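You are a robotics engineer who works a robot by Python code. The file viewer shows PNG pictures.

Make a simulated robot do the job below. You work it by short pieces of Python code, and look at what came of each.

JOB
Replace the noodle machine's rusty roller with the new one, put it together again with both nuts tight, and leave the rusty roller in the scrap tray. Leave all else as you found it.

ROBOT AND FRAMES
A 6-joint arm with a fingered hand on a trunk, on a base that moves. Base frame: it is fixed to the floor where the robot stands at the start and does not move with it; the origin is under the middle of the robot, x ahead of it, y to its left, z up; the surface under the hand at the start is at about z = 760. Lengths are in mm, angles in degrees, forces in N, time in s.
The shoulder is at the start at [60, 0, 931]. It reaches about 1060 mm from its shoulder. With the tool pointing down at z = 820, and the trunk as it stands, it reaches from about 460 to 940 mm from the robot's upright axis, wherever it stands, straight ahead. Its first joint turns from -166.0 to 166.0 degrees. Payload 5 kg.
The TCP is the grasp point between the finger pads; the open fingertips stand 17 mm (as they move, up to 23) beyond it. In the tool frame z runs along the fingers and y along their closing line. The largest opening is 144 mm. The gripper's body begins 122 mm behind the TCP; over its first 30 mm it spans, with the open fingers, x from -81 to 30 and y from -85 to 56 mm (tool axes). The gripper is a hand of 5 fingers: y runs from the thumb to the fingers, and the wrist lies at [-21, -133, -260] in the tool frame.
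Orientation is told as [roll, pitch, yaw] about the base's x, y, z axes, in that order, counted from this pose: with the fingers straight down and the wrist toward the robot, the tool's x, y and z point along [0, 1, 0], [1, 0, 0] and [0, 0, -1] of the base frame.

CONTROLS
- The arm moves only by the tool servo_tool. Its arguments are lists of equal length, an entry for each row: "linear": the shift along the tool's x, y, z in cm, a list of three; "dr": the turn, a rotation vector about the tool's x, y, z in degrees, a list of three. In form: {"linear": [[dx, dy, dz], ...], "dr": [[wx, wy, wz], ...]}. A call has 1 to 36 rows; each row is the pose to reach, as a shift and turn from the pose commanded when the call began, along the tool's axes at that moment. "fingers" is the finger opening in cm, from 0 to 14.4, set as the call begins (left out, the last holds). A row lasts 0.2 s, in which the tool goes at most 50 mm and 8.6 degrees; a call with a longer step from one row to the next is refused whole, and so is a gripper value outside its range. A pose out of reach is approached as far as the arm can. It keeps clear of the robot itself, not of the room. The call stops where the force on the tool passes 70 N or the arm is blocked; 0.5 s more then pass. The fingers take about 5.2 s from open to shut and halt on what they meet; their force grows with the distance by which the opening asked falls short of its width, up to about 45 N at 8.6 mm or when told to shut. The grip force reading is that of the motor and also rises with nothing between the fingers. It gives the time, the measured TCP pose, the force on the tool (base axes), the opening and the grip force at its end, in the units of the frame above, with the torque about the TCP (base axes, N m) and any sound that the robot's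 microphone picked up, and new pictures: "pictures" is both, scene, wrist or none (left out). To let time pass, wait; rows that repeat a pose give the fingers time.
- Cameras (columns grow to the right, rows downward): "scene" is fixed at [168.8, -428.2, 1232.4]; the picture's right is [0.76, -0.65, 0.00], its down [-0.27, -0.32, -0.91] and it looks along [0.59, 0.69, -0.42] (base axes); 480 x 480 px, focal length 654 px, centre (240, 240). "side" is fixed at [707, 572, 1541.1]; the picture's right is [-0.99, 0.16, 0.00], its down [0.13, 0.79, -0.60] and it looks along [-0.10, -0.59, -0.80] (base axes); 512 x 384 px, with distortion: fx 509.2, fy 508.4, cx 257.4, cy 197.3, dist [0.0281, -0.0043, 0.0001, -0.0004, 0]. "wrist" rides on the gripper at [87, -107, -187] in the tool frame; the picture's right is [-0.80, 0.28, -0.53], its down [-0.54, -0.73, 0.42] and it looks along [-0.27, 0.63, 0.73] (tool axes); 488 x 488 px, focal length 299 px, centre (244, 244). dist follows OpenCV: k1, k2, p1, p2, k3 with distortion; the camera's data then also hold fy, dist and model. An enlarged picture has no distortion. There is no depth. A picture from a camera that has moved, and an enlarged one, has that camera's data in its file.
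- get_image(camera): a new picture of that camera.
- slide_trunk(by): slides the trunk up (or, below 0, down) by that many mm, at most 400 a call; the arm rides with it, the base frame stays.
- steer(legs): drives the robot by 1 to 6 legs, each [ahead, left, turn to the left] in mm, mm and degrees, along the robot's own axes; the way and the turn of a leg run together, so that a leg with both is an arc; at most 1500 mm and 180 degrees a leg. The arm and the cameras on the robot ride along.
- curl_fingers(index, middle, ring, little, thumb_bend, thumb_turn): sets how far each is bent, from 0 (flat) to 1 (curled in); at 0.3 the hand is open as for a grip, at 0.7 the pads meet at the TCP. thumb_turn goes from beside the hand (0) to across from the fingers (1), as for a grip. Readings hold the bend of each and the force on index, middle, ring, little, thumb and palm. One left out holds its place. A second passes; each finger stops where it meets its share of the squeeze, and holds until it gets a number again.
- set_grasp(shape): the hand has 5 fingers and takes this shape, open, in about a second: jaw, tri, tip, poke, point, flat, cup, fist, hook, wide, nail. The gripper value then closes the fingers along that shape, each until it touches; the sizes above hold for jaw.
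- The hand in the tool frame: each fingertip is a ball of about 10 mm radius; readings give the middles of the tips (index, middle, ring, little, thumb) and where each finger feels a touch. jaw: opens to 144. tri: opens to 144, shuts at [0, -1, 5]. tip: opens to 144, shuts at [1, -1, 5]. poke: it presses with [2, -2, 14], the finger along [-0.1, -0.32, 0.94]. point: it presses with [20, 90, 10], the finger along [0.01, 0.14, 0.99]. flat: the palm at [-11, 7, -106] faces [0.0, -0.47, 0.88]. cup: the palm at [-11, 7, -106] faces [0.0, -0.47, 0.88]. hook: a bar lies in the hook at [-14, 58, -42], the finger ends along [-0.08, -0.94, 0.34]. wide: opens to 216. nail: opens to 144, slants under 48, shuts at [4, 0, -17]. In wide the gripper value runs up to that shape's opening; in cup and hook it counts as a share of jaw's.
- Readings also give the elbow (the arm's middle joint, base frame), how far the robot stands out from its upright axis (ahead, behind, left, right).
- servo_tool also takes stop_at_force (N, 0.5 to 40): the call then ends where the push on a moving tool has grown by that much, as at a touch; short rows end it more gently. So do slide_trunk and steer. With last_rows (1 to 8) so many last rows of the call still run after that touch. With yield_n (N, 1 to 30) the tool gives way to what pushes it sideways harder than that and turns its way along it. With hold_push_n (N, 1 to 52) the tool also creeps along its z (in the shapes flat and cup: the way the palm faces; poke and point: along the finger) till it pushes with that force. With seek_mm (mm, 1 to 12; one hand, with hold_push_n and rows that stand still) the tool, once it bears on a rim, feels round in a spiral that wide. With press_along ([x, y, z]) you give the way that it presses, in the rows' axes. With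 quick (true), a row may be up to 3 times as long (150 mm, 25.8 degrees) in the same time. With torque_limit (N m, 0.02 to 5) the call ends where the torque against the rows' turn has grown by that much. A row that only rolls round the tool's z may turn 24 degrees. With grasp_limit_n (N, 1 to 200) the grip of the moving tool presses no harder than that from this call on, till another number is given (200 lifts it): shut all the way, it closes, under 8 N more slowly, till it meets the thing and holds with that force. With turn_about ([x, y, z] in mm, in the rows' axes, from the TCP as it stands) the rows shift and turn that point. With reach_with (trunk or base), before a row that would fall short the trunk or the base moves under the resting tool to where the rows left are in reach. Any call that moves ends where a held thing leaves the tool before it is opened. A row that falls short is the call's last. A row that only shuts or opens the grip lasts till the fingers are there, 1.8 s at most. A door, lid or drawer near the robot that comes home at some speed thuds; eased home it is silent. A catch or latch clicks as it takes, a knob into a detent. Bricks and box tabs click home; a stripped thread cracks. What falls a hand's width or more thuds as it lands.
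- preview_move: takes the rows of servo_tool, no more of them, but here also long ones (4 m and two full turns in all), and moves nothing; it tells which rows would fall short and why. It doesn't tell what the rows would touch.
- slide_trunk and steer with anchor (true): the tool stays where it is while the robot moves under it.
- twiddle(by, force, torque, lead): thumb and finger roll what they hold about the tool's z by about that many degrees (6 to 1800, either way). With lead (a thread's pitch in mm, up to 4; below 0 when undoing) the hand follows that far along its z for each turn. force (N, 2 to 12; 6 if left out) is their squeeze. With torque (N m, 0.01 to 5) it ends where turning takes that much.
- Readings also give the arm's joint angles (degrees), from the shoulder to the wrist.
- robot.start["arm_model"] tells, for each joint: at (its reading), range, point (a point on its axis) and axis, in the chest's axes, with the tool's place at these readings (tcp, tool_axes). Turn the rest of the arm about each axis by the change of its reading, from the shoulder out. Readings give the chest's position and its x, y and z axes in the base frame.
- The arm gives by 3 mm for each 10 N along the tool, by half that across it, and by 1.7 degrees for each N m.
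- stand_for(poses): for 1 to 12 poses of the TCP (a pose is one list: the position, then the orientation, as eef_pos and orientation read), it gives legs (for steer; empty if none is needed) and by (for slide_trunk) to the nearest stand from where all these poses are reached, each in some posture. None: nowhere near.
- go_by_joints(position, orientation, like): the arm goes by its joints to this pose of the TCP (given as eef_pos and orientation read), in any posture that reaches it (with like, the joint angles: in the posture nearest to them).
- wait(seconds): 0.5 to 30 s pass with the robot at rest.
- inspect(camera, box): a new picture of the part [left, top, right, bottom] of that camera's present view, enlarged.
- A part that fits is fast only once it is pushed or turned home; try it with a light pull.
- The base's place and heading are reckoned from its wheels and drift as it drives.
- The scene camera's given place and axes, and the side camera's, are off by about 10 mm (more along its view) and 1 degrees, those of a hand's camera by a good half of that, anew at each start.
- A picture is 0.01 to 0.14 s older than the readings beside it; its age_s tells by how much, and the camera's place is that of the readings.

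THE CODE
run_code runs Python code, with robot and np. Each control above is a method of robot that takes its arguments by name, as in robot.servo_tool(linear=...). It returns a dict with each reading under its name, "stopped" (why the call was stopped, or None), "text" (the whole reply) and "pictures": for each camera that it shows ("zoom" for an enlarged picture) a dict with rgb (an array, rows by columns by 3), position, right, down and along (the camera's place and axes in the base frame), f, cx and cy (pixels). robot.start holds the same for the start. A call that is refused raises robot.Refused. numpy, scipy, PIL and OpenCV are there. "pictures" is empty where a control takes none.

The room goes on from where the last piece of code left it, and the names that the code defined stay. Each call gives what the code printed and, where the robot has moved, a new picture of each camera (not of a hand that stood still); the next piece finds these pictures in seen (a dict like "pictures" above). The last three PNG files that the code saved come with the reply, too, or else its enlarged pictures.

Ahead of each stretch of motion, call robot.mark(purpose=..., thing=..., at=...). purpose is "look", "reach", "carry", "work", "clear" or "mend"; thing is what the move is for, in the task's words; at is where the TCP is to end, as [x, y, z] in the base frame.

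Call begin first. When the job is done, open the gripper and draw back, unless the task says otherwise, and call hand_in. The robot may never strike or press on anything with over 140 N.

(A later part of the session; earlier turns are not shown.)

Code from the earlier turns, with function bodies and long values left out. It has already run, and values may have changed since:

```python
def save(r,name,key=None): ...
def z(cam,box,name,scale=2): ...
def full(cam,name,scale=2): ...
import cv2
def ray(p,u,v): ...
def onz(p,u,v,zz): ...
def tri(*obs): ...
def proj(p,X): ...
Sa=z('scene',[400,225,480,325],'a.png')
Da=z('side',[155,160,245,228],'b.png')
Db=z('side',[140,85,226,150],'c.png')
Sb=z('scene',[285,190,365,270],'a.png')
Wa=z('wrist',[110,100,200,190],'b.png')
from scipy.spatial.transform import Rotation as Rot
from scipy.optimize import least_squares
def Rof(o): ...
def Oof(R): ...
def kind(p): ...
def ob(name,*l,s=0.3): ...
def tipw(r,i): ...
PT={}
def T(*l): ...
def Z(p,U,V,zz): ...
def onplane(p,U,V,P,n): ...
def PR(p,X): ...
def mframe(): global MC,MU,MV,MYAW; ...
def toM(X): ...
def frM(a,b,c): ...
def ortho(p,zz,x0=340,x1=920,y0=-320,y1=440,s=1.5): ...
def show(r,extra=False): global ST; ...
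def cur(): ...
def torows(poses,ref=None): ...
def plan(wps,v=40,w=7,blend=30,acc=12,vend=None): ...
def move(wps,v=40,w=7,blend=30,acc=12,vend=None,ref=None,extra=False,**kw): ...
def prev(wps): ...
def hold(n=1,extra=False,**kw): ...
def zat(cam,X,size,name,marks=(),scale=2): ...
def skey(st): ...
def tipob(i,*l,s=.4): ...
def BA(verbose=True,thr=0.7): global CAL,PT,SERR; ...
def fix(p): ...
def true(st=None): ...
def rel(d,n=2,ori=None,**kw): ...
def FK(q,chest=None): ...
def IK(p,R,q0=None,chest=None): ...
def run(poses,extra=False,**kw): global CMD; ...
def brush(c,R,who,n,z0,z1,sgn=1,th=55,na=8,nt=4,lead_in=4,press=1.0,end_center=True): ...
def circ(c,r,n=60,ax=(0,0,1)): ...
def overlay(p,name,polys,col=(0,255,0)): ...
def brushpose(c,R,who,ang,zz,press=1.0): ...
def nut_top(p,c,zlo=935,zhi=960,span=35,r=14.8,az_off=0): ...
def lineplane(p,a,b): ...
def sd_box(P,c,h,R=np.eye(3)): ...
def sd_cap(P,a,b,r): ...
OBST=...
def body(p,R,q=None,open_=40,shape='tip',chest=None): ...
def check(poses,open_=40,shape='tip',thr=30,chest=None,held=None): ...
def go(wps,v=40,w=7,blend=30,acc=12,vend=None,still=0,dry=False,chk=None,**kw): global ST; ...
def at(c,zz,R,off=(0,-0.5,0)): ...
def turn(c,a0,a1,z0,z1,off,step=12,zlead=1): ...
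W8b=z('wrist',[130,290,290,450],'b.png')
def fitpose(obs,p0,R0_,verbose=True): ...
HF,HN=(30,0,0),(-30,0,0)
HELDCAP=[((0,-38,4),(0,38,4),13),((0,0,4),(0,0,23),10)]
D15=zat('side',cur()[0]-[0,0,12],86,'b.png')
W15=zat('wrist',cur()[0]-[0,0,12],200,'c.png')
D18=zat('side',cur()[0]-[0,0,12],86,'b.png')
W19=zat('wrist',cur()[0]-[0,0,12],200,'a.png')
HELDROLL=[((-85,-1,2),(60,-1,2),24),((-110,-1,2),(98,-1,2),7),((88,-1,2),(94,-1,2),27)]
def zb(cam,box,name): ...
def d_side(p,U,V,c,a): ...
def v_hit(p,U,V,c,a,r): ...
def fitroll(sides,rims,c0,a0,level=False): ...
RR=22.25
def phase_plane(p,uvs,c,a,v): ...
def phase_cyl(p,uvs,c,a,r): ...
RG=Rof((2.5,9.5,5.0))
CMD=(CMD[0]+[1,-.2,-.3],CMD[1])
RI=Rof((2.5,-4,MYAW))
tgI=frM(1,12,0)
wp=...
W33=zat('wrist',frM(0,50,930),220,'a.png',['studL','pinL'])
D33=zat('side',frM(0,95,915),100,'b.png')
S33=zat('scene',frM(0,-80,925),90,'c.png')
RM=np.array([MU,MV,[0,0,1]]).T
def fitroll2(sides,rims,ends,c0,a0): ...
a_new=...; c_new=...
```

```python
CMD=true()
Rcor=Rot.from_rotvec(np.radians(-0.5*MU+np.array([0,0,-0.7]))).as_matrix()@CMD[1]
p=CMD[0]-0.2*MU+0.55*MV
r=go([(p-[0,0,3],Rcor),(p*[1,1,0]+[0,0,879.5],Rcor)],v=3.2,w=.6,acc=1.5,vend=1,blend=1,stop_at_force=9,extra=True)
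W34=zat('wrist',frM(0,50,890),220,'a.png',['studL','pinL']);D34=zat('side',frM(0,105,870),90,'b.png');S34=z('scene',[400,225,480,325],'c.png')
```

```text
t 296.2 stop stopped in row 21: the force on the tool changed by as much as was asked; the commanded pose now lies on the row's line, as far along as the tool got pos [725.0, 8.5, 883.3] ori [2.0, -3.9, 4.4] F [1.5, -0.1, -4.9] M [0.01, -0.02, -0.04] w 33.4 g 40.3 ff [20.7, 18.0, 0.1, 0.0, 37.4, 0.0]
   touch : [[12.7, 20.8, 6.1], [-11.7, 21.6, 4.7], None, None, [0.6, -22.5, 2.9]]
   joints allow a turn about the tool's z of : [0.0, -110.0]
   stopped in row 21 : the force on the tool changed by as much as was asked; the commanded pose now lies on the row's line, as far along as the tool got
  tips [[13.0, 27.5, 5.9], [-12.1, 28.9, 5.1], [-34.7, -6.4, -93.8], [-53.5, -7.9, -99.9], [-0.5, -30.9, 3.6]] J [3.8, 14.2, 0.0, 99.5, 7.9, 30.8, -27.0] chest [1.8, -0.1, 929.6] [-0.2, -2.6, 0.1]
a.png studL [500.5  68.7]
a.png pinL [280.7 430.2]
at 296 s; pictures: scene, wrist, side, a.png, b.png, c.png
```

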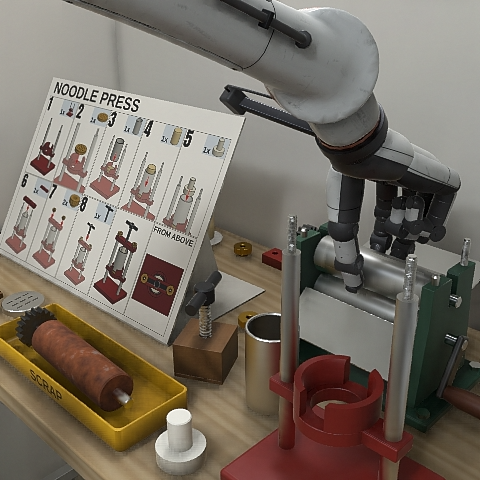

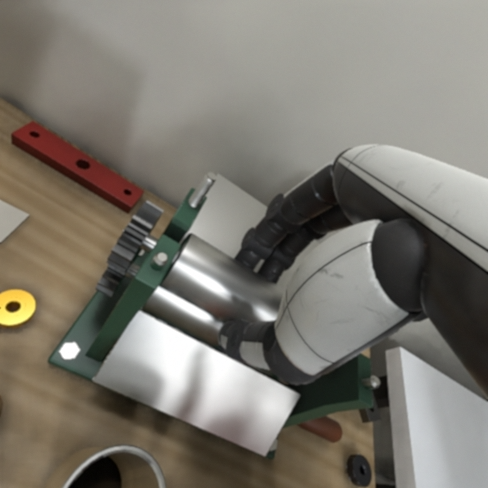

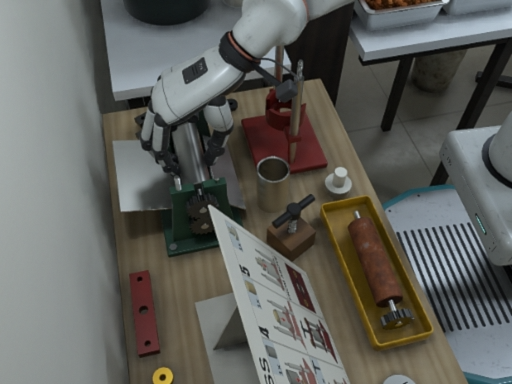

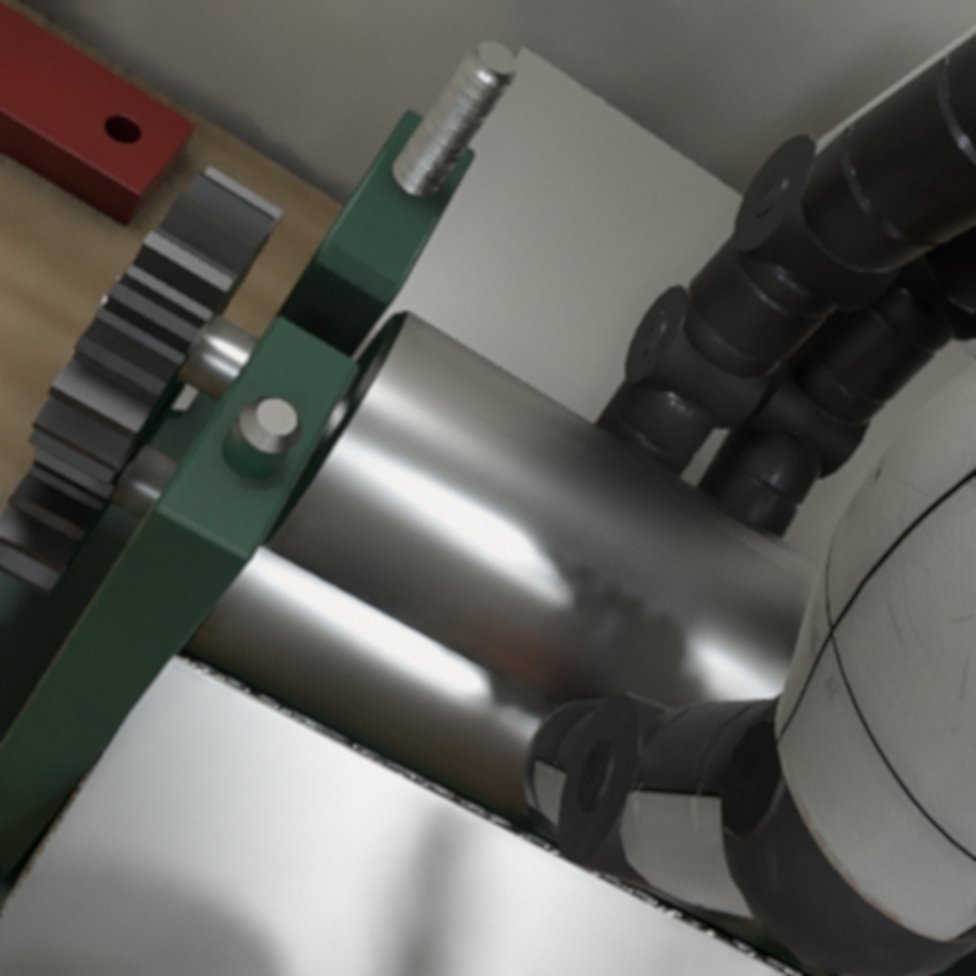

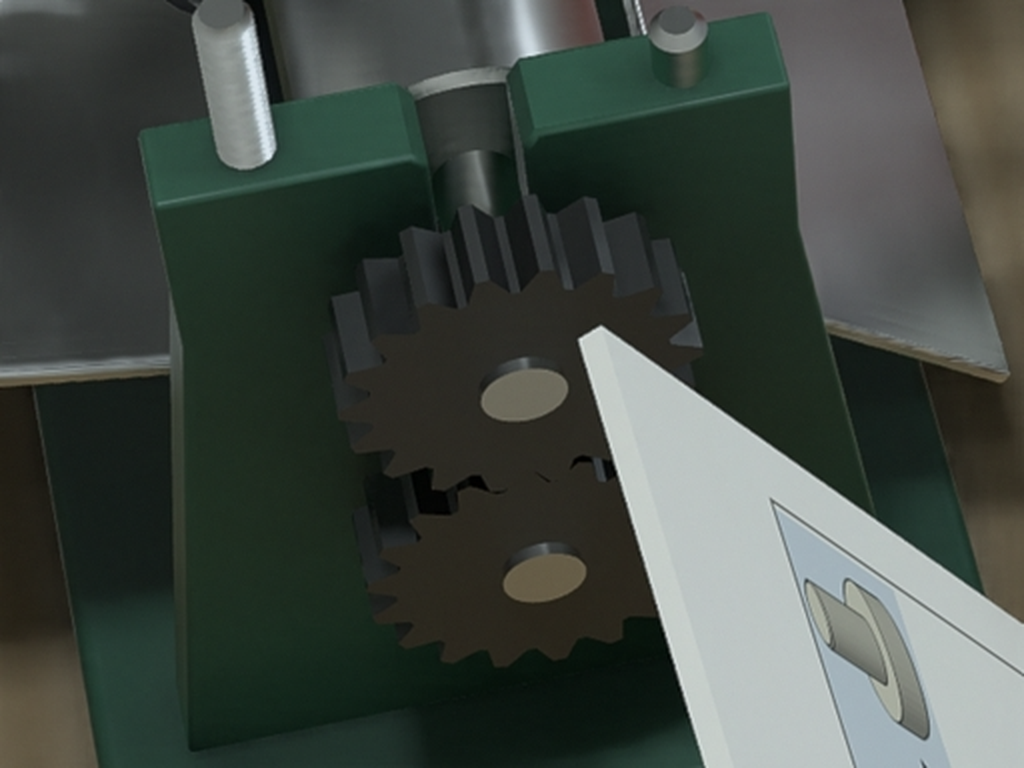

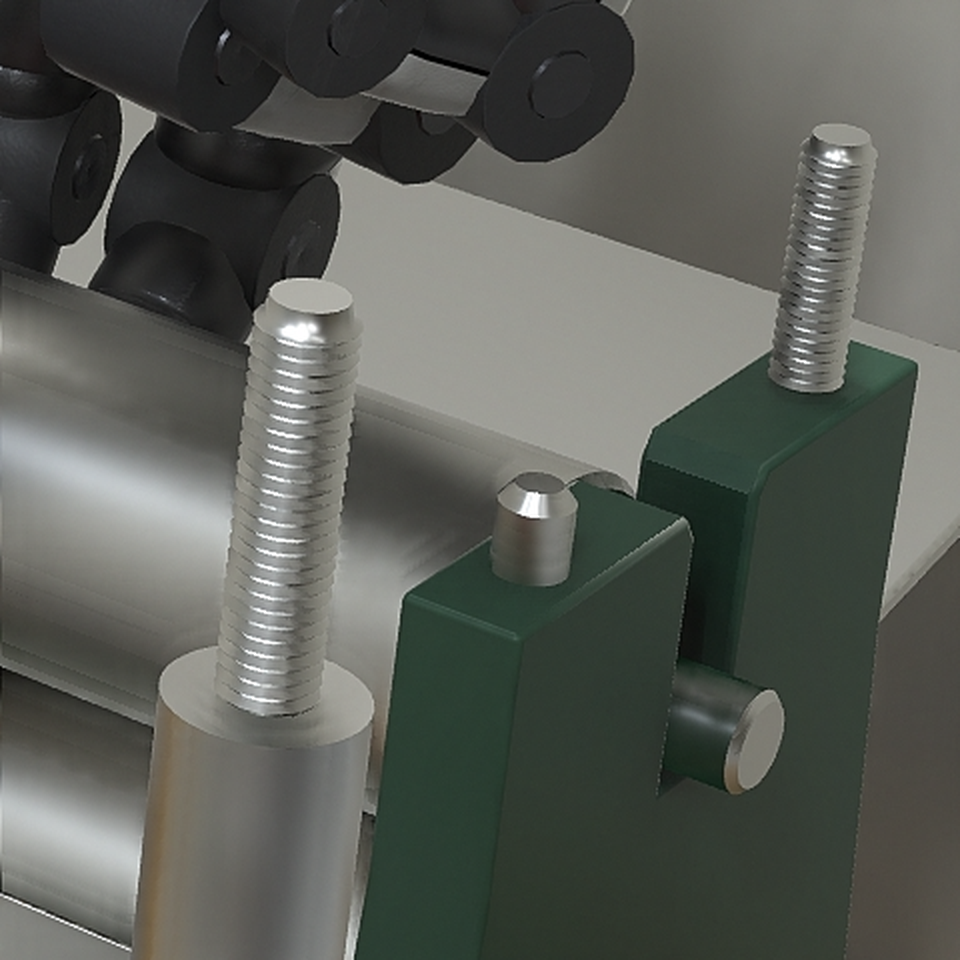

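```python
print('L end',toM(onplane(D34,524,394,frM(0,114.3,0),MV)))
robot.mark(purpose='clear',thing='new roller',at=frM(0,12,975).tolist())
run([CMD],fingers=6.0)
# parked caps: pose from the release pictures
def cap_on_table(W,f,n):
    a,b=Z(W,*f,793.4),Z(W,*n,793.4);print('hole distance',np.linalg.norm(a-b).round(1));return (a+b)/2,np.degrees(np.arctan2(*(a-b)[[1,0]]))
CLp=cap_on_table(W19,(582,327),(472,648));CRp=cap_on_table(W15,(572,318),(469,641));print(CLp,CRp,cap_on_table(D15,(364,406),(657,249)),Z(D18,360,410,793.4))
R30=Rof((0,0,30))
robot.mark(purpose='reach',thing='left cap',at=[787,-168,792])
wp=[(CMD[0]+[0,0,95],Rof((0,0,6))),((760,-140,985),(0,0,25)),((783,-170,925),R30)]
go(wp,dry=True,blend=[35,40],v=32,acc=7,vend=8,chk=dict(open_=60))
go(wp,blend=[35,40],v=32,acc=7,vend=8)
show(robot.set_grasp(shape='tip'),True)
W35=zat('wrist',CLp[0],130,'a.png',[CLp[0]+s*30*np.array([np.cos(np.radians(CLp[1])),np.sin(np.radians(CLp[1])),0]) for s in (1,-1)]);D35=zat('side',frM(0,105,870),90,'b.png')
```

```text
L end [ -0.7  114.3  882.28]
t 297.7 stop None pos [724.7, 8.8, 883.2] ori [2.0, -3.9, 4.4] F [0.2, -0.3, -0.2] M [-0.01, 0.01, -0.01] w 60.6 g 0.0 ff [0.0, 0.1, 0.0, 0.0, 0.0, 0.0]
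   mean force : [0.39, -0.32, -1.21]
   joints allow a turn about the tool's z of : [0.0, -110.0]
   meas-cmd [-0.3  0.3 -0.1]
hole distance 60.1
hole distance 60.1
hole distance 59.9
(array([ 785.86, -168.93,  793.4 ]), np.float64(29.83476752125502)) (array([ 787.76, -212.67,  793.4 ]), np.float64(30.634281913687172)) (array([ 787.63, -212.51,  793.4 ]), np.float64(31.16196018331931)) [ 811.19 -153.79  793.4 ]
14 rows ikerr 0.0 minJ3 55 q [ 22.  40.  55.  10.  76. -82.] {'cheekR': (20, 'curl', 0), 'studR': (17, 'curl', 0), 'feed': (3, 'index', 0), 'wall': (30, 'knuckles', 13)}
t 301.7 stop None pos [782.9, -169.7, 925.8] ori [0.3, 0.1, 29.7] F [0.5, 0.1, -0.3] M [0.02, 0.03, -0.03] w 60.1 g 0.0 ff [0.0, 0.1, 0.0, 0.0, 0.0, 0.0]
   joints allow a turn about the tool's z of : [120.0, -20.0]
   meas-cmd [-0.1  0.3  0.8]
t 302.6 stop None pos [782.9, -169.7, 925.8] ori [0.3, 0.1, 29.7] F [0.6, -0.2, -0.4] M [0.0, 0.04, 0.02] w 132.4 g 0.2 ff [0.0, 0.1, 0.0, 0.0, 0.0, 0.0]
  tips [[0.0, 75.2, 5.3], [-12.6, -5.9, -60.5], [-34.4, -9.7, -79.2], [-52.3, -12.5, -88.4], [0.1, -82.4, 2.2]] J [22.5, 39.5, 0.0, 54.8, 10.3, 76.4, -82.1] chest [0.9, -0.7, 930.6] [-0.2, -2.6, 0.1]
a.png [ 811.9 -154.   793.4] [569.9 315.8]
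a.png [ 759.8 -183.9  793.4] [402.1 683.6]
at 304 s; pictures: scene, wrist, side, a.png, b.png
```

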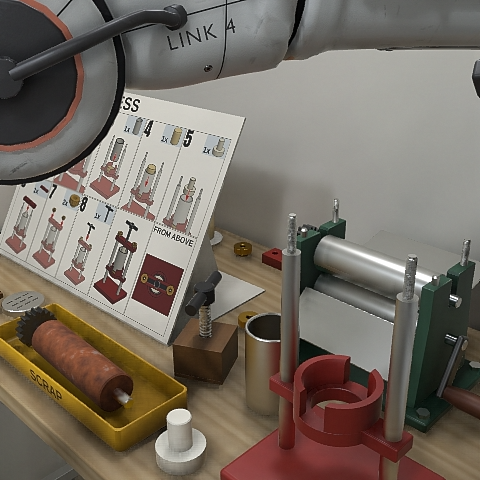

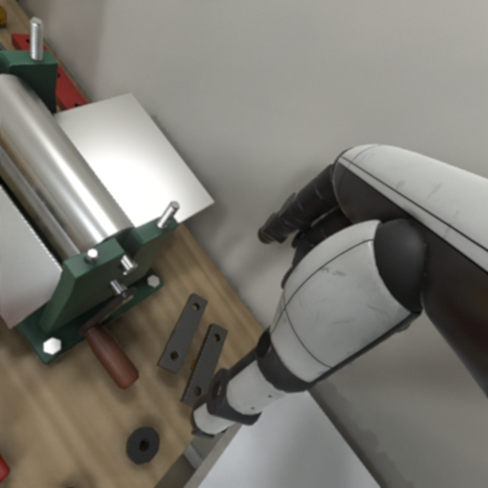

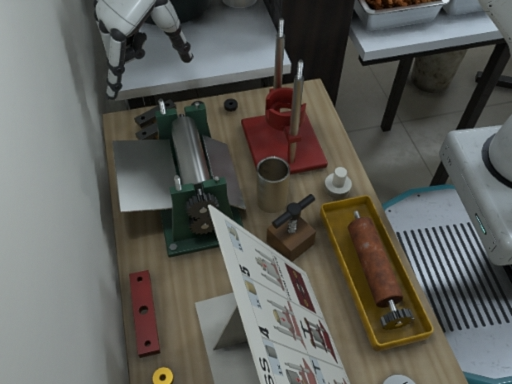

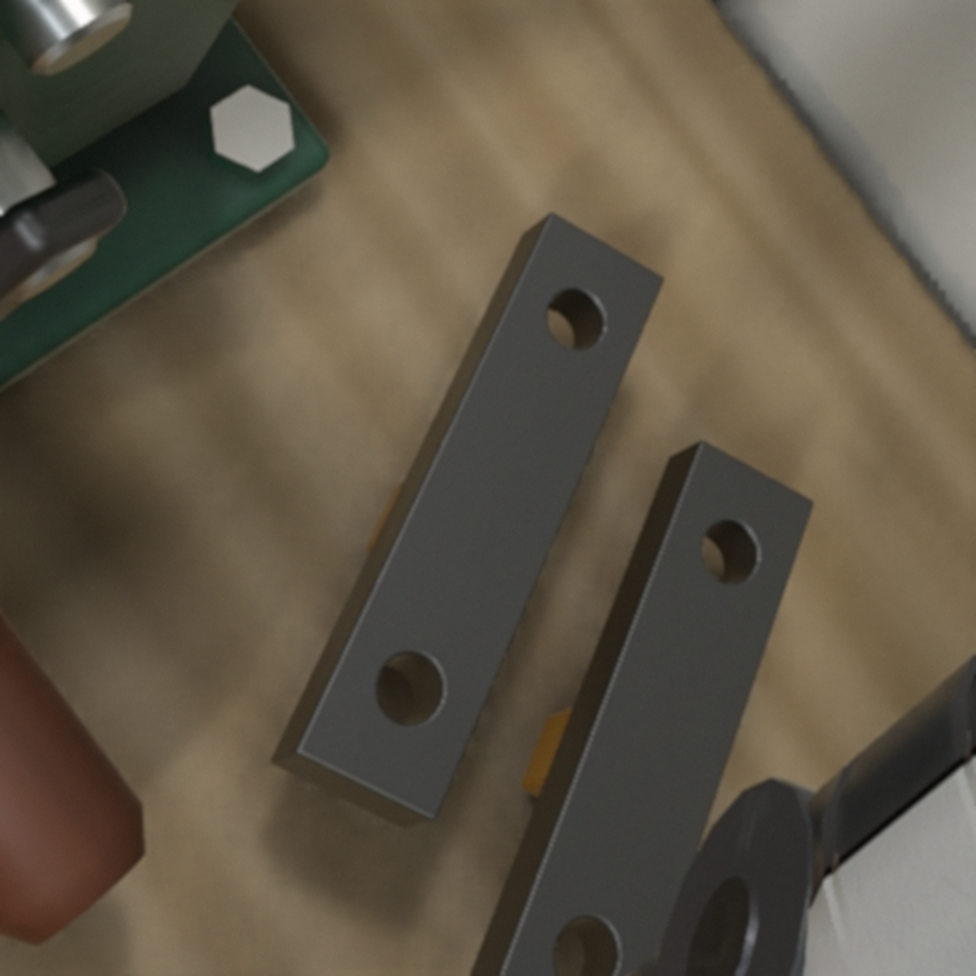

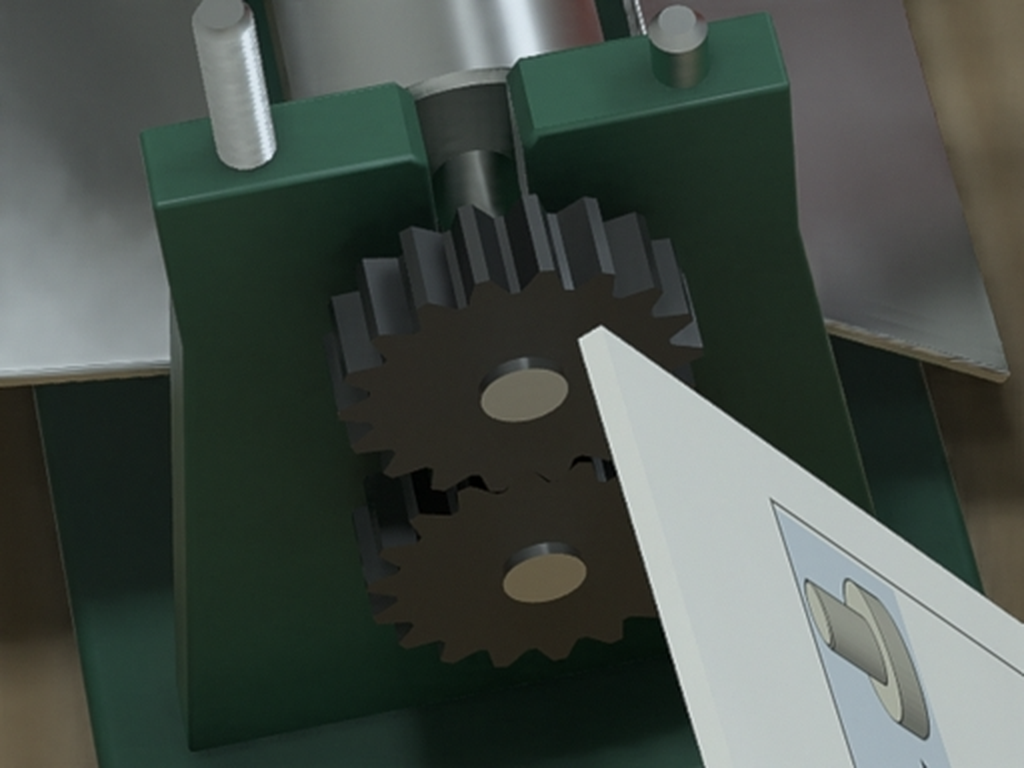

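```python
c2=cap_on_table(W35,(577,319),(411,688));print(c2)
cc=(c2[0]+CLp[0])/2;RL=Rof((0,0,30))
tg=at(cc,792.6,RL,(0.2,-0.9,0))
go([(tg+[0,0,60],RL),(tg,RL)],v=22,acc=7,vend=3,blend=30,fingers=9.8,extra=True)
W36=zat('wrist',cur()[0]-[0,0,12],200,'a.png')
```

```text
hole distance 60.1
(array([ 786.58, -170.06,  793.4 ]), np.float64(29.99378122739837))
t 309.1 stop None pos [786.0, -169.2, 791.8] ori [0.3, 0.2, 29.7] F [-0.4, -0.2, 0.3] M [-0.02, -0.04, 0.04] w 97.6 g 0.1 ff [0.1, 0.0, 0.0, 0.0, 0.0, 0.2]
   joints allow a turn about the tool's z of : [40.0, -30.0]
  tips [[-0.4, 59.5, 6.0], [-13.1, -5.1, -66.8], [-34.4, -9.7, -79.2], [-52.3, -12.5, -88.4], [0.1, -61.2, 4.8]] J [22.3, 43.5, 0.0, 66.9, 21.2, 60.2, -87.3] chest [1.0, -0.8, 930.6] [-0.2, -2.6, 0.1]
   meas-cmd [-1.1  0.  -0.8]
at 309 s; pictures: scene, wrist, side, a.png
```

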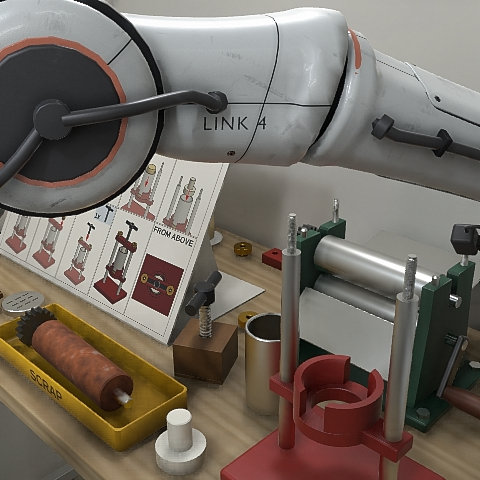

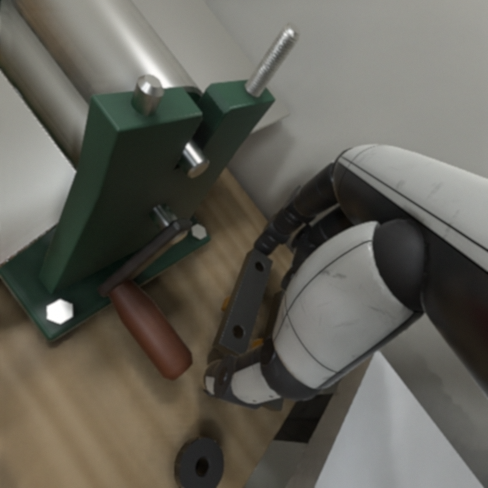

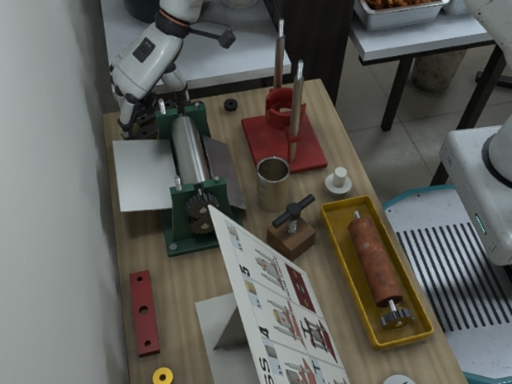

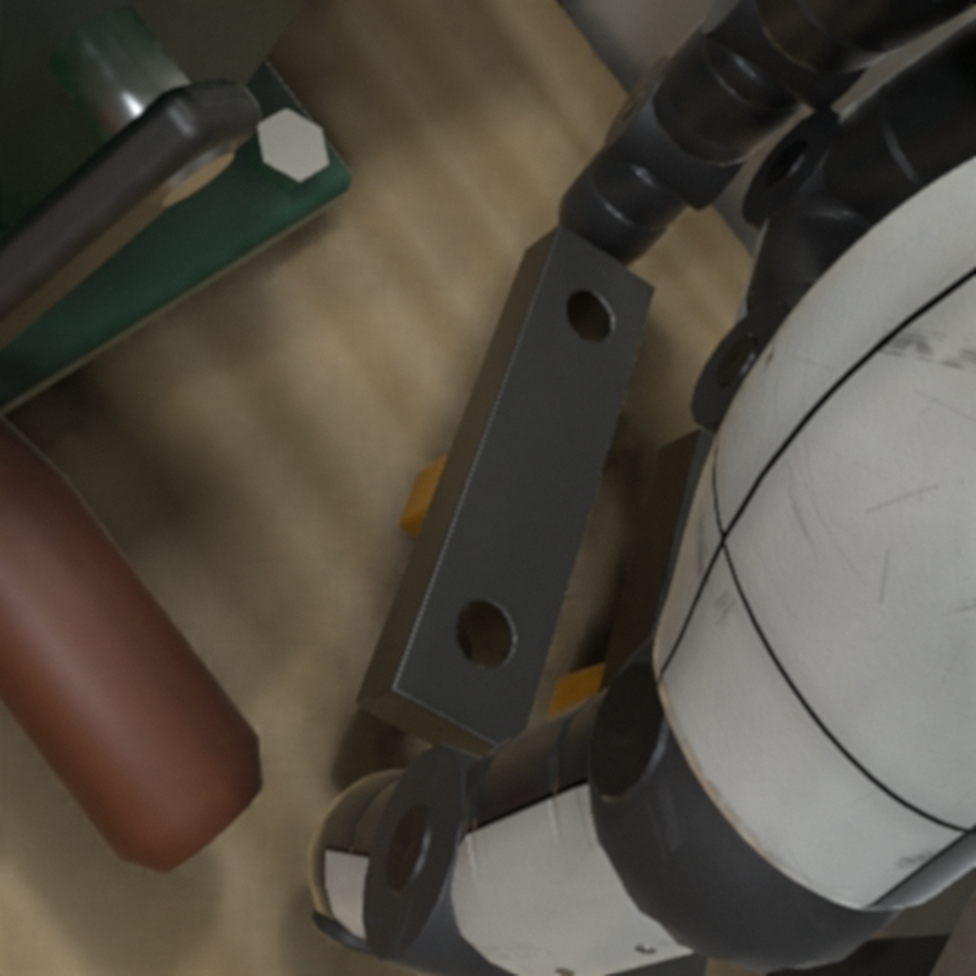

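```python
c3=cap_on_table(W36,(591,315),(486,633));p,R=cur();d=R.T@(c3[0]-p);print('cap in tool',d)
e=d[:2]-[0.1,-0.8]
if np.abs(e).max()>1.0: run([(CMD[0]+R@np.array([e[0],e[1],0]),CMD[1])])
r=run([CMD],fingers=0,grasp_limit_n=15,extra=True)
assert 75<r['width']<90 and r['grip_force']>10
robot.mark(purpose='carry',thing='left cap',at=frM(0,85,920).tolist())
RC=Rof((0,0,MYAW));tg=at(frM(0,85,0),957,RC,(0.3,-0.8,0))
wp=[(CMD[0]+[0,-2,160],RL),((748,-130,1003),(0,0,20)),(tg+[0,0,45],RC),(tg,RC)]
go(wp,dry=True,blend=[40,50,25],v=32,acc=6,vend=4,chk=dict(open_=85,held=HELDCAP))
go(wp,blend=[40,50,25],v=32,acc=6,vend=4,extra=True)
W37=zat('wrist',frM(0,85,950),200,'a.png');D37=zat('side',frM(0,85,945),96,'b.png');S37=zat('scene',frM(0,85,945),80,'c.png')
```

```text
hole distance 60.1
cap in tool [-1.38  1.18 -1.61]
t 309.8 stop None pos [787.5, -168.9, 792.7] ori [0.3, 0.1, 29.7] F [-0.1, 1.2, -0.7] M [0.01, -0.01, 0.02] w 97.6 g 0.1 ff [0.0, 0.0, 0.0, 0.0, 0.0, 0.0]
   joints allow a turn about the tool's z of : [40.0, -30.0]
   meas-cmd [-2.   0.6  0.1]
t 311.3 stop None pos [787.6, -169.1, 792.4] ori [0.3, 0.1, 29.7] F [0.6, -0.6, 0.5] M [0.0, -0.04, -0.02] w 81.3 g 15.2 ff [14.5, 0.1, 0.0, 0.1, 14.2, 0.0]
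   mean force : [0.14, 0.03, -0.02]
   touch : [[0.2, 42.7, 6.0], None, None, None, [-0.5, -45.7, 4.0]]
   joints allow a turn about the tool's z of : [40.0, -30.0]
  tips [[0.3, 49.6, 5.8], [-12.1, -6.2, -75.6], [-35.2, -10.0, -84.7], [-51.5, -10.0, -94.2], [0.7, -53.7, 4.2]] J [22.2, 43.8, 0.0, 66.4, 21.1, 60.3, -87.1] chest [1.0, -0.8, 930.6] [-0.2, -2.6, 0.1]
   meas-cmd [-1.9  0.4 -0.2]
22 rows ikerr 0.0 minJ3 52 q [ -5.  13.  89. -13.  47. -12.] {'wall': (23, 'knuckles', 0), 'crank': (18, 'thumb', 0), 'capRpark': (12, 'held', 0), 'studL': (0, 'held', 21), 'cheekL': (2, 'held', 21)}
t 316.6 stop None pos [716.4, 81.3, 958.3] ori [0.1, -0.1, 5.1] F [0.1, 0.6, -2.5] M [0.0, -0.02, 0.0] w 80.6 g 16.0 ff [13.7, 0.0, 0.1, 0.0, 13.6, 0.1]
   touch : [[-0.2, 43.1, 6.4], None, None, None, [-0.5, -46.5, 4.7]]
   joints allow a turn about the tool's z of : [100.0, -90.0]
  tips [[0.2, 49.5, 5.9], [-12.1, -4.3, -84.0], [-36.0, -6.4, -93.5], [-52.1, -8.1, -100.0], [0.7, -53.7, 4.2]] J [-5.1, 12.8, 0.0, 89.3, -12.0, 47.3, -12.6] chest [0.6, 0.1, 930.7] [-0.2, -2.6, 0.1]
   meas-cmd [-1.4 -0.7  1.3]
at 317 s; pictures: scene, wrist, side, a.png, b.png, c.png
```

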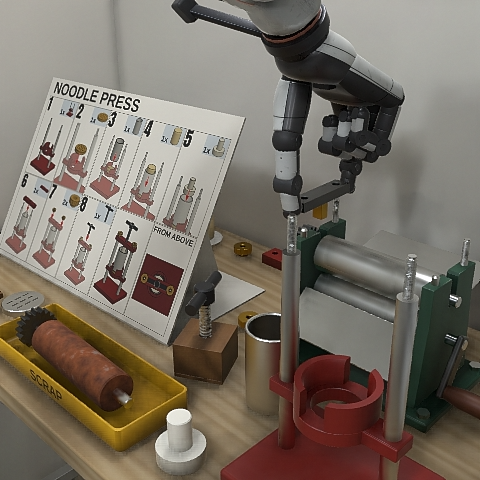

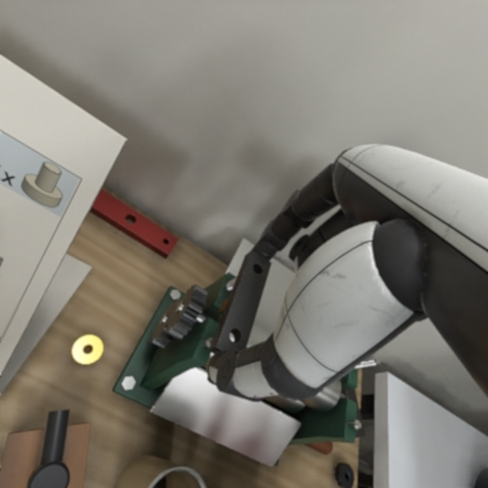

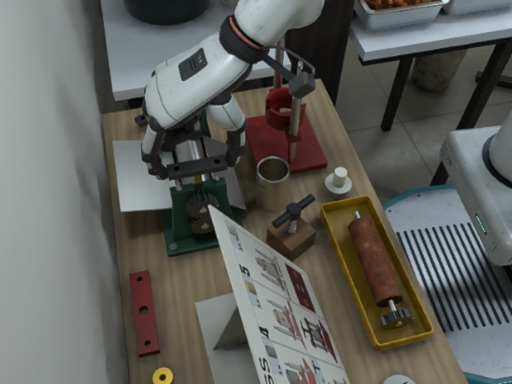

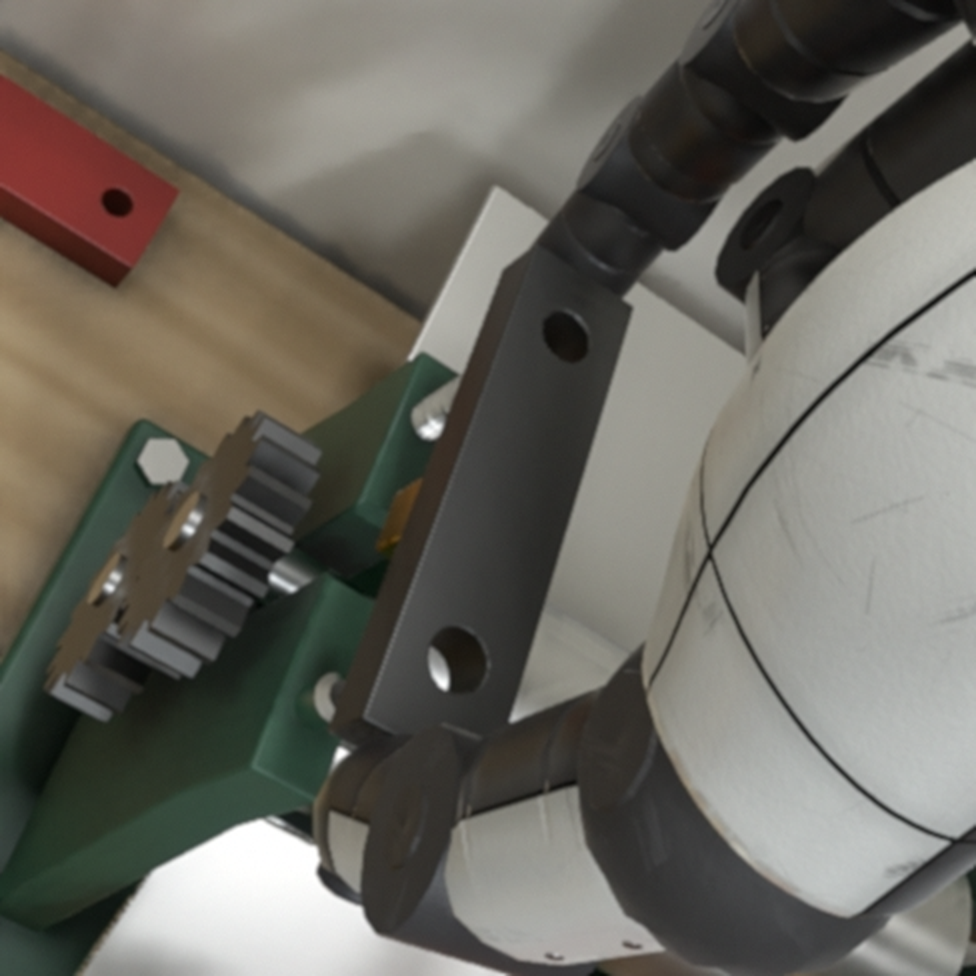

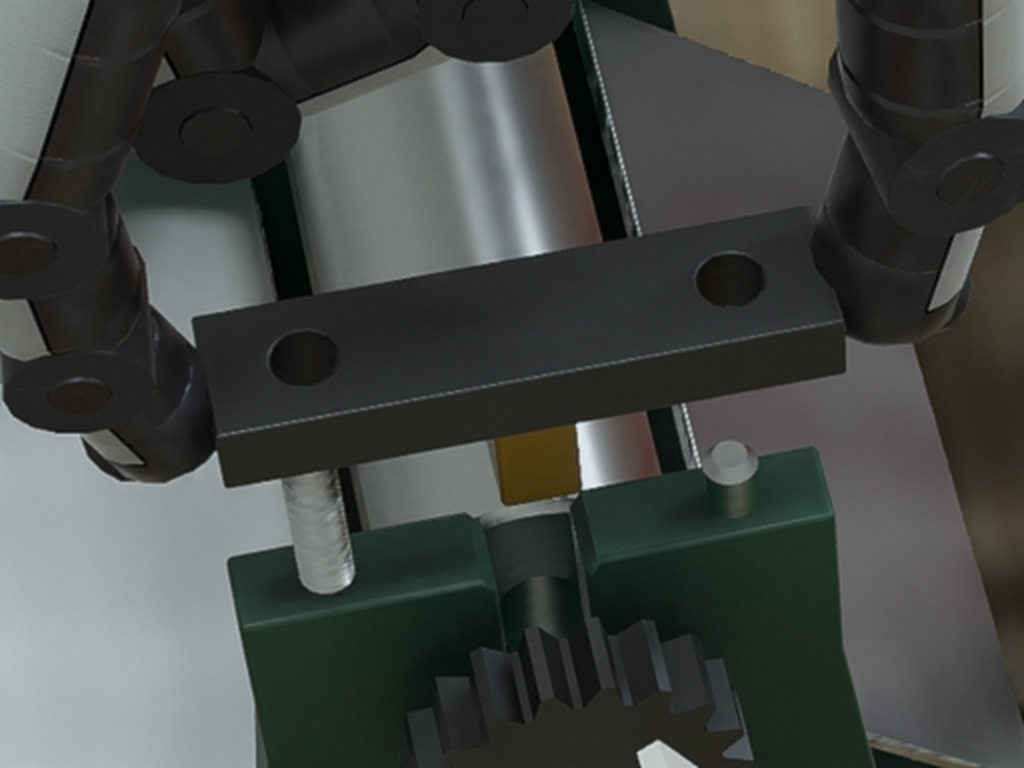

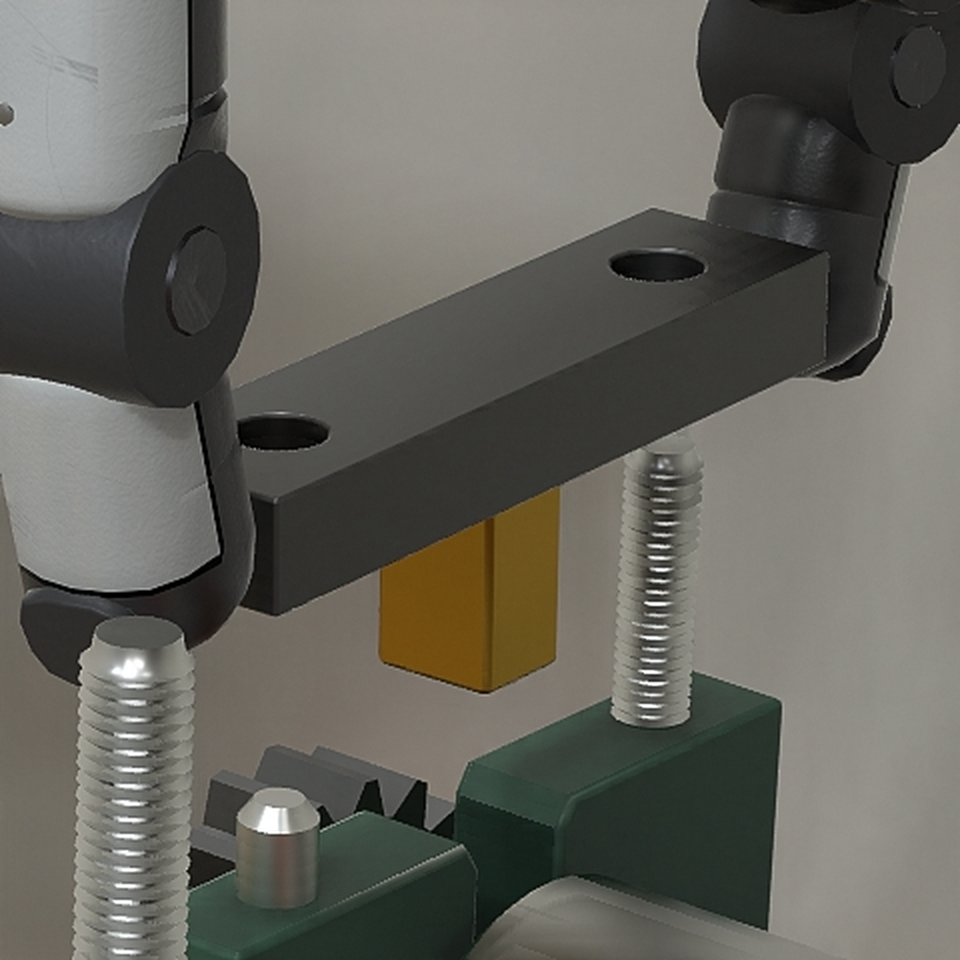

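```python
A_,B_=43.4,10.8
cp,cR=fitpose([(HF,D37,303,357),(HN,D37,731,279),((A_,-B_,0),D37,193,319),((A_,B_,0),D37,217,435),((-A_,-B_,0),D37,808,207),((-A_,B_,0),D37,843,321),((A_,B_,-12),D37,226,488),((-A_,B_,-12),D37,845,372),
 (HF,S37,658,264),(HN,S37,280,430),((-A_,-B_,0),S37,279,497),((-A_,-B_,-12),S37,276,614),((A_,B_,0),S37,653,208),((A_,-B_,0),S37,829,253),((A_,-B_,-12),S37,825,359),
 ((-5.5,-7.5,-33.6),S37,487,692),((-5.5,7.5,-33.6),S37,380,660),((5.5,-7.5,-33.6),S37,555,659),((5.5,7.5,-33.6),D37,503,503),((-5.5,7.5,-33.6),D37,580,490)],frM(0,85,960),RM)
print('far hole bottom',toM(cp+cR@[30,0,-12]),'near',toM(cp+cR@[-30,0,-12]),'tongue',toM(cp+cR@[0,0,-33.6]));print(toM(PT['studL']),toM(PT['pinL']),toM(PT['studR']),toM(PT['pinR']))
```

```text
pos [714.78  82.22 959.22] M [ -2.21  85.14 959.22] rpy [-1.53 -0.72  5.58] res [0.24 0.18 0.81 0.06 0.6  0.27 0.12 0.35 0.17 0.32 0.38 0.03 0.28 0.44
 0.39 0.99 0.65 1.03 1.14 0.94]
far hole bottom [ 27.94  85.09 947.61] near [-32.06  84.56 946.85] tongue [ -1.78  84.25 925.64]
[ 29.87  84.82 939.81] [-29.96  84.92 920.21] [ 29.91 -84.69 939.82] [-29.95 -84.76 920.02]
at 317 s; pictures: none, as the robot has not moved
```

```python
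def track(pa,U,V,pb,h=22,s=45):
    a=cv2.cvtColor(pa['rgb'],cv2.COLOR_RGB2GRAY).astype(np.float32);b=cv2.cvtColor(pb['rgb'],cv2.COLOR_RGB2GRAY).astype(np.float32)
    hx,hy=(h,h) if np.isscalar(h) else h
    u,v=int(U/2),int(V/2);t=a[v-hy:v+hy+1,u-hx:u+hx+1];u2=int(u+pb['cx']-pa['cx']);v2=int(v+pb['cy']-pa['cy']);x0=max(0,u2-hx-s);y0=max(0,v2-hy-s)
    m=cv2.matchTemplate(b[y0:v2+hy+s+1,x0:u2+hx+s+1],t,cv2.TM_CCOEFF_NORMED);_,q,_,(x,y)=cv2.minMaxLoc(m)
    def sub(l,c,r): return .5*(l-r)/(l-2*c+r)
    try: dx=sub(*m[y,x-1:x+2]);dy=sub(*m[y-1:y+2,x])
    except Exception: dx=dy=0
    return U+2*(x0+x+dx+hx-u),V+2*(y0+y+dy+hy-v),q
def correct(cp,cR,goal,gain=1.0):
    """new commanded pose that brings the held frame (cp,cR) to goal with the machine's axes"""
    dR=Rot.from_rotvec(gain*Rot.from_matrix(RM@cR.T).as_rotvec()).as_matrix();p=cur()[0]
    return CMD[0]+(goal-(p+dR@(cp-p))),dR@CMD[1]
p1,R1=correct(cp,cR,frM(0,84.9,955),0.8)
go([(p1,R1)],v=2.5,w=1,acc=2)
D38=zat('side',frM(0,85,945),96,'b.png');S38=zat('scene',frM(0,85,945),80,'c.png')
def hole(Da_,du,Db_,Sa_,su_,Sb_):
    a=track(Da_,*du,Db_);b=track(Sa_,*su_,Sb_,h=(28,12));X,e=T((Db_,*a[:2]),(Sb_,*b[:2]));print('hole',toM(X),e,a[2],b[2]);return toM(X),min(a[2],b[2])
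hf,q=hole(D37,(303,357),D38,S37,(658,264),S38)
if q>.8 and np.hypot(hf[0]-29.9,hf[1]-84.85)<1.6:
    d=-(hf[0]-29.9)*MU-(hf[1]-84.85)*MV;p=CMD[0]+d
    r=go([(p-[0,0,1.5],None),(p-[0,0,hf[2]-921.8+3],None)],v=3,acc=1.2,vend=1,blend=.5,stop_at_force=6,extra=True)
    D39=zat('side',frM(0,85,925),96,'b.png');S39=z('scene',[285,190,365,270],'c.png')
```

```text
t 317.6 stop None pos [719.4, 81.0, 954.2] ori [1.4, 0.7, 4.9] F [0.7, 0.0, -1.3] M [-0.01, -0.01, -0.02] w 80.6 g 15.1 ff [13.6, 0.0, 0.0, 0.0, 13.6, 0.0]
   touch : [[-0.5, 42.6, 5.8], None, None, None, [-0.1, -46.4, 3.9]]
   joints allow a turn about the tool's z of : [100.0, -90.0]
   meas-cmd [-0.6 -1.   1.5]
hole [ 30.49  84.64 954.6 ] [0.2, 0.2] 0.9684942364692688 0.9191442728042603
t 320.9 stop None pos [718.5, 82.2, 919.3] ori [1.4, 0.8, 4.9] F [0.0, -0.4, 2.4] M [-0.01, 0.06, 0.02] w 80.5 g 15.3 ff [13.9, 0.0, 0.1, 0.1, 13.9, 0.1]
   touch : [[-0.4, 42.4, 5.3], None, None, None, [-1.2, -46.1, 2.9]]
   joints allow a turn about the tool's z of : [110.0, -100.0]
  tips [[0.2, 49.5, 5.9], [-12.1, -4.3, -84.0], [-36.0, -6.4, -93.5], [-52.1, -8.1, -100.0], [-0.8, -54.4, 4.3]] J [-4.6, 14.7, 0.0, 92.0, -9.1, 42.9, -12.1] chest [0.4, 0.1, 930.8] [-0.2, -2.6, 0.1]
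   meas-cmd [-0.9  0.   2.4]
at 321 s; pictures: scene, wrist, side, b.png, c.png
```

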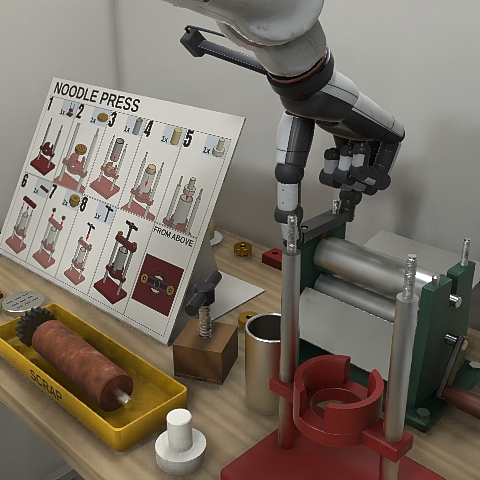

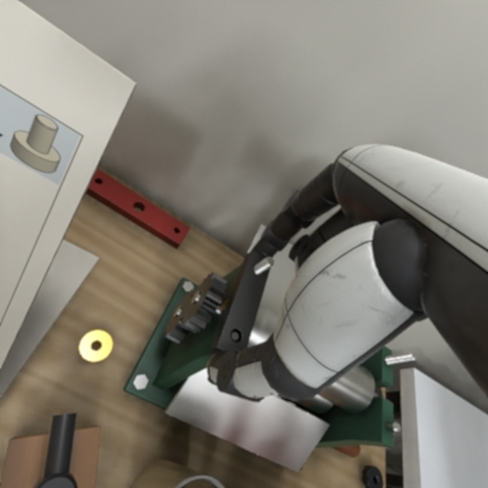

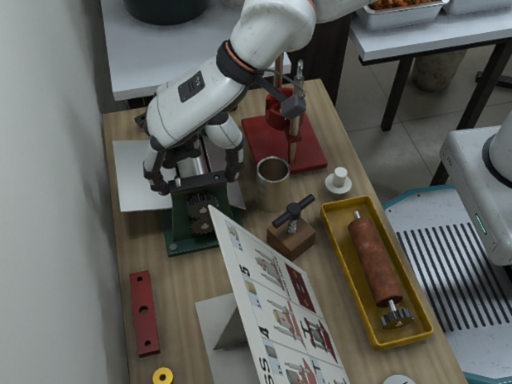

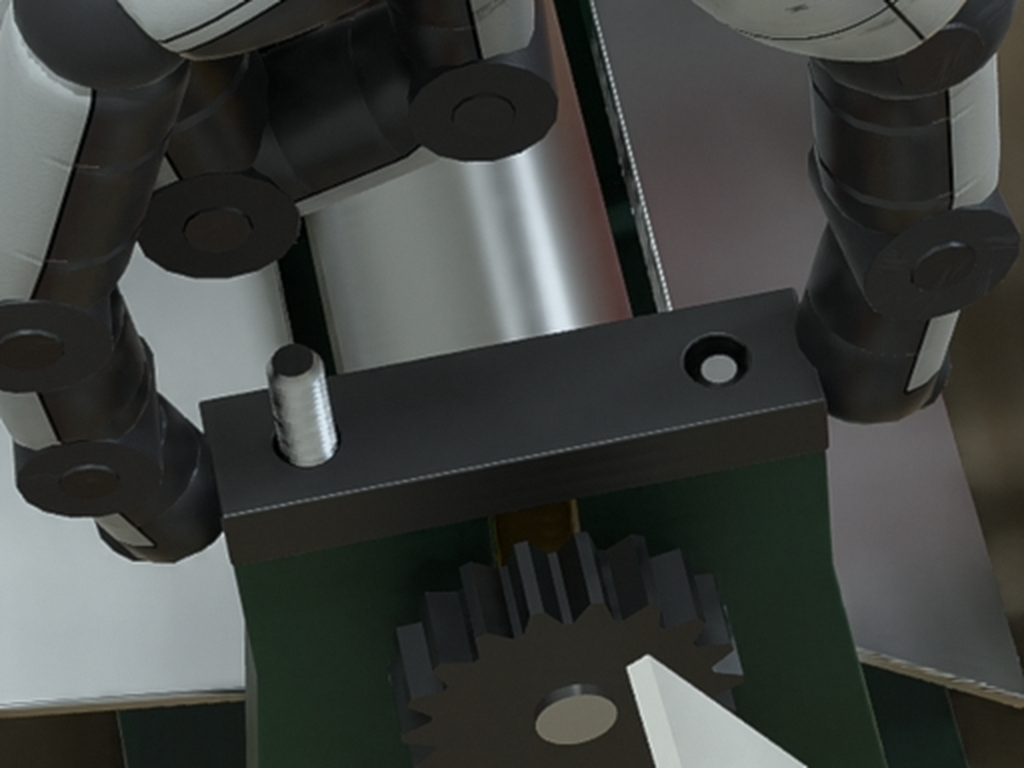

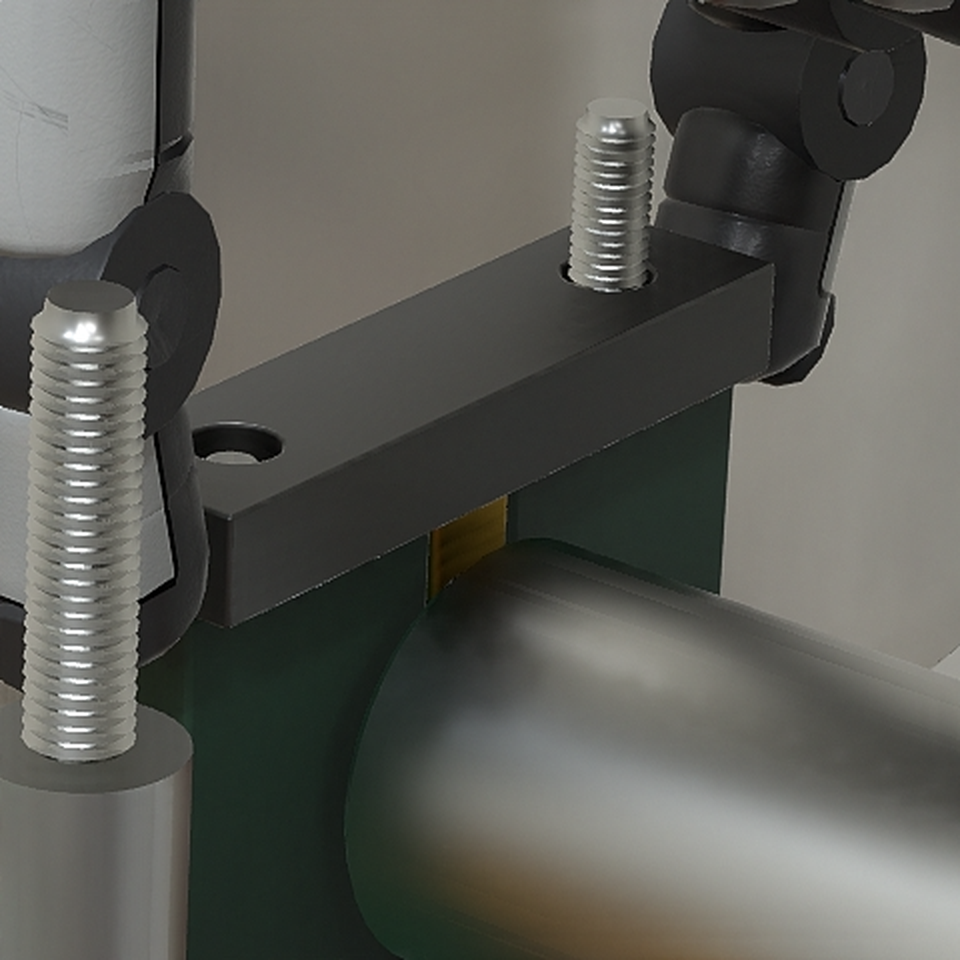

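```python
robot.mark(purpose='clear',thing='left cap',at=frM(0,85,985).tolist())
run([CMD],fingers=9.9)
CMD=((CMD[0]+cur()[0])/2,CMD[1])
del OBST['capRpark']
RR_=Rof((0,0,30.8));tg=at(CRp[0]+[.4,-.5,0],792.6,RR_,(0.2,-1.2,0))
robot.mark(purpose='reach',thing='right cap',at=tg.tolist())
wp=[(CMD[0]+[0,0,68],RC),((748,-150,985),(0,0,20)),(tg+[-8,0,125],RR_),(tg+[0,0,50],RR_),(tg,RR_)]
go(wp,dry=True,blend=[28,50,35,20],v=36,acc=7,vend=3.5,chk=dict(open_=99))
go(wp,blend=[28,50,35,20],v=36,acc=7,vend=3.5,extra=True)
W40=zat('wrist',cur()[0]-[0,0,12],200,'a.png')
f_=track(W36,591,315,W40,h=18);n_=track(W36,486,633,W40,h=22);print(f_,n_)
c3=cap_on_table(W40,f_[:2],n_[:2]);p,R=cur();d=R.T@(c3[0]-p);print('cap in tool',d,c3)
```

```text
t 322.8 stop None pos [718.5, 82.5, 919.5] ori [1.4, 0.8, 4.9] F [0.5, -0.5, 0.4] M [0.0, 0.03, 0.0] w 99.3 g 0.0 ff [0.1, 0.0, 0.0, 0.1, 0.0, 0.0]
   mean force : [0.06, 0.1, 0.03]
   joints allow a turn about the tool's z of : [110.0, -100.0]
   meas-cmd [-0.9  0.3  2.6]
22 rows ikerr 0.0 minJ3 51 q [ 26.  48.  59.  19.  66. -91.] {'cheekL': (-4, 'thumb', 0), 'studL': (16, 'index', 1), 'wall': (22, 'index', 16), 'table2': (28, 'thumb', 21)}
t 328.2 stop None pos [787.4, -211.4, 790.1] ori [0.3, 0.0, 30.7] F [0.5, 0.2, -0.2] M [0.01, 0.02, 0.0] w 99.3 g 0.0 ff [0.1, 0.0, 0.0, 0.0, 0.0, 0.0]
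   joints allow a turn about the tool's z of : [40.0, -20.0]
  tips [[-1.0, 60.2, 6.2], [-11.4, -4.6, -66.9], [-35.3, -10.0, -78.0], [-50.6, -11.6, -88.4], [-0.3, -59.8, 4.1]] J [25.7, 47.9, 0.0, 59.7, 19.3, 66.0, -91.2] chest [1.5, -0.4, 929.9] [-0.2, -2.6, 0.1]
   meas-cmd [-1.9  1.3 -2.5]
(np.float32(593.88544), np.float32(312.0787), 0.9738399982452393) (np.float32(487.66913), np.float32(631.94495), 0.9675705432891846)
hole distance 60.3
cap in tool [-0.9   1.07 -3.3 ] (array([ 788.79, -211.64,  793.4 ]), np.float64(30.823532495773822))
at 328 s; pictures: scene, wrist, side, a.png
```

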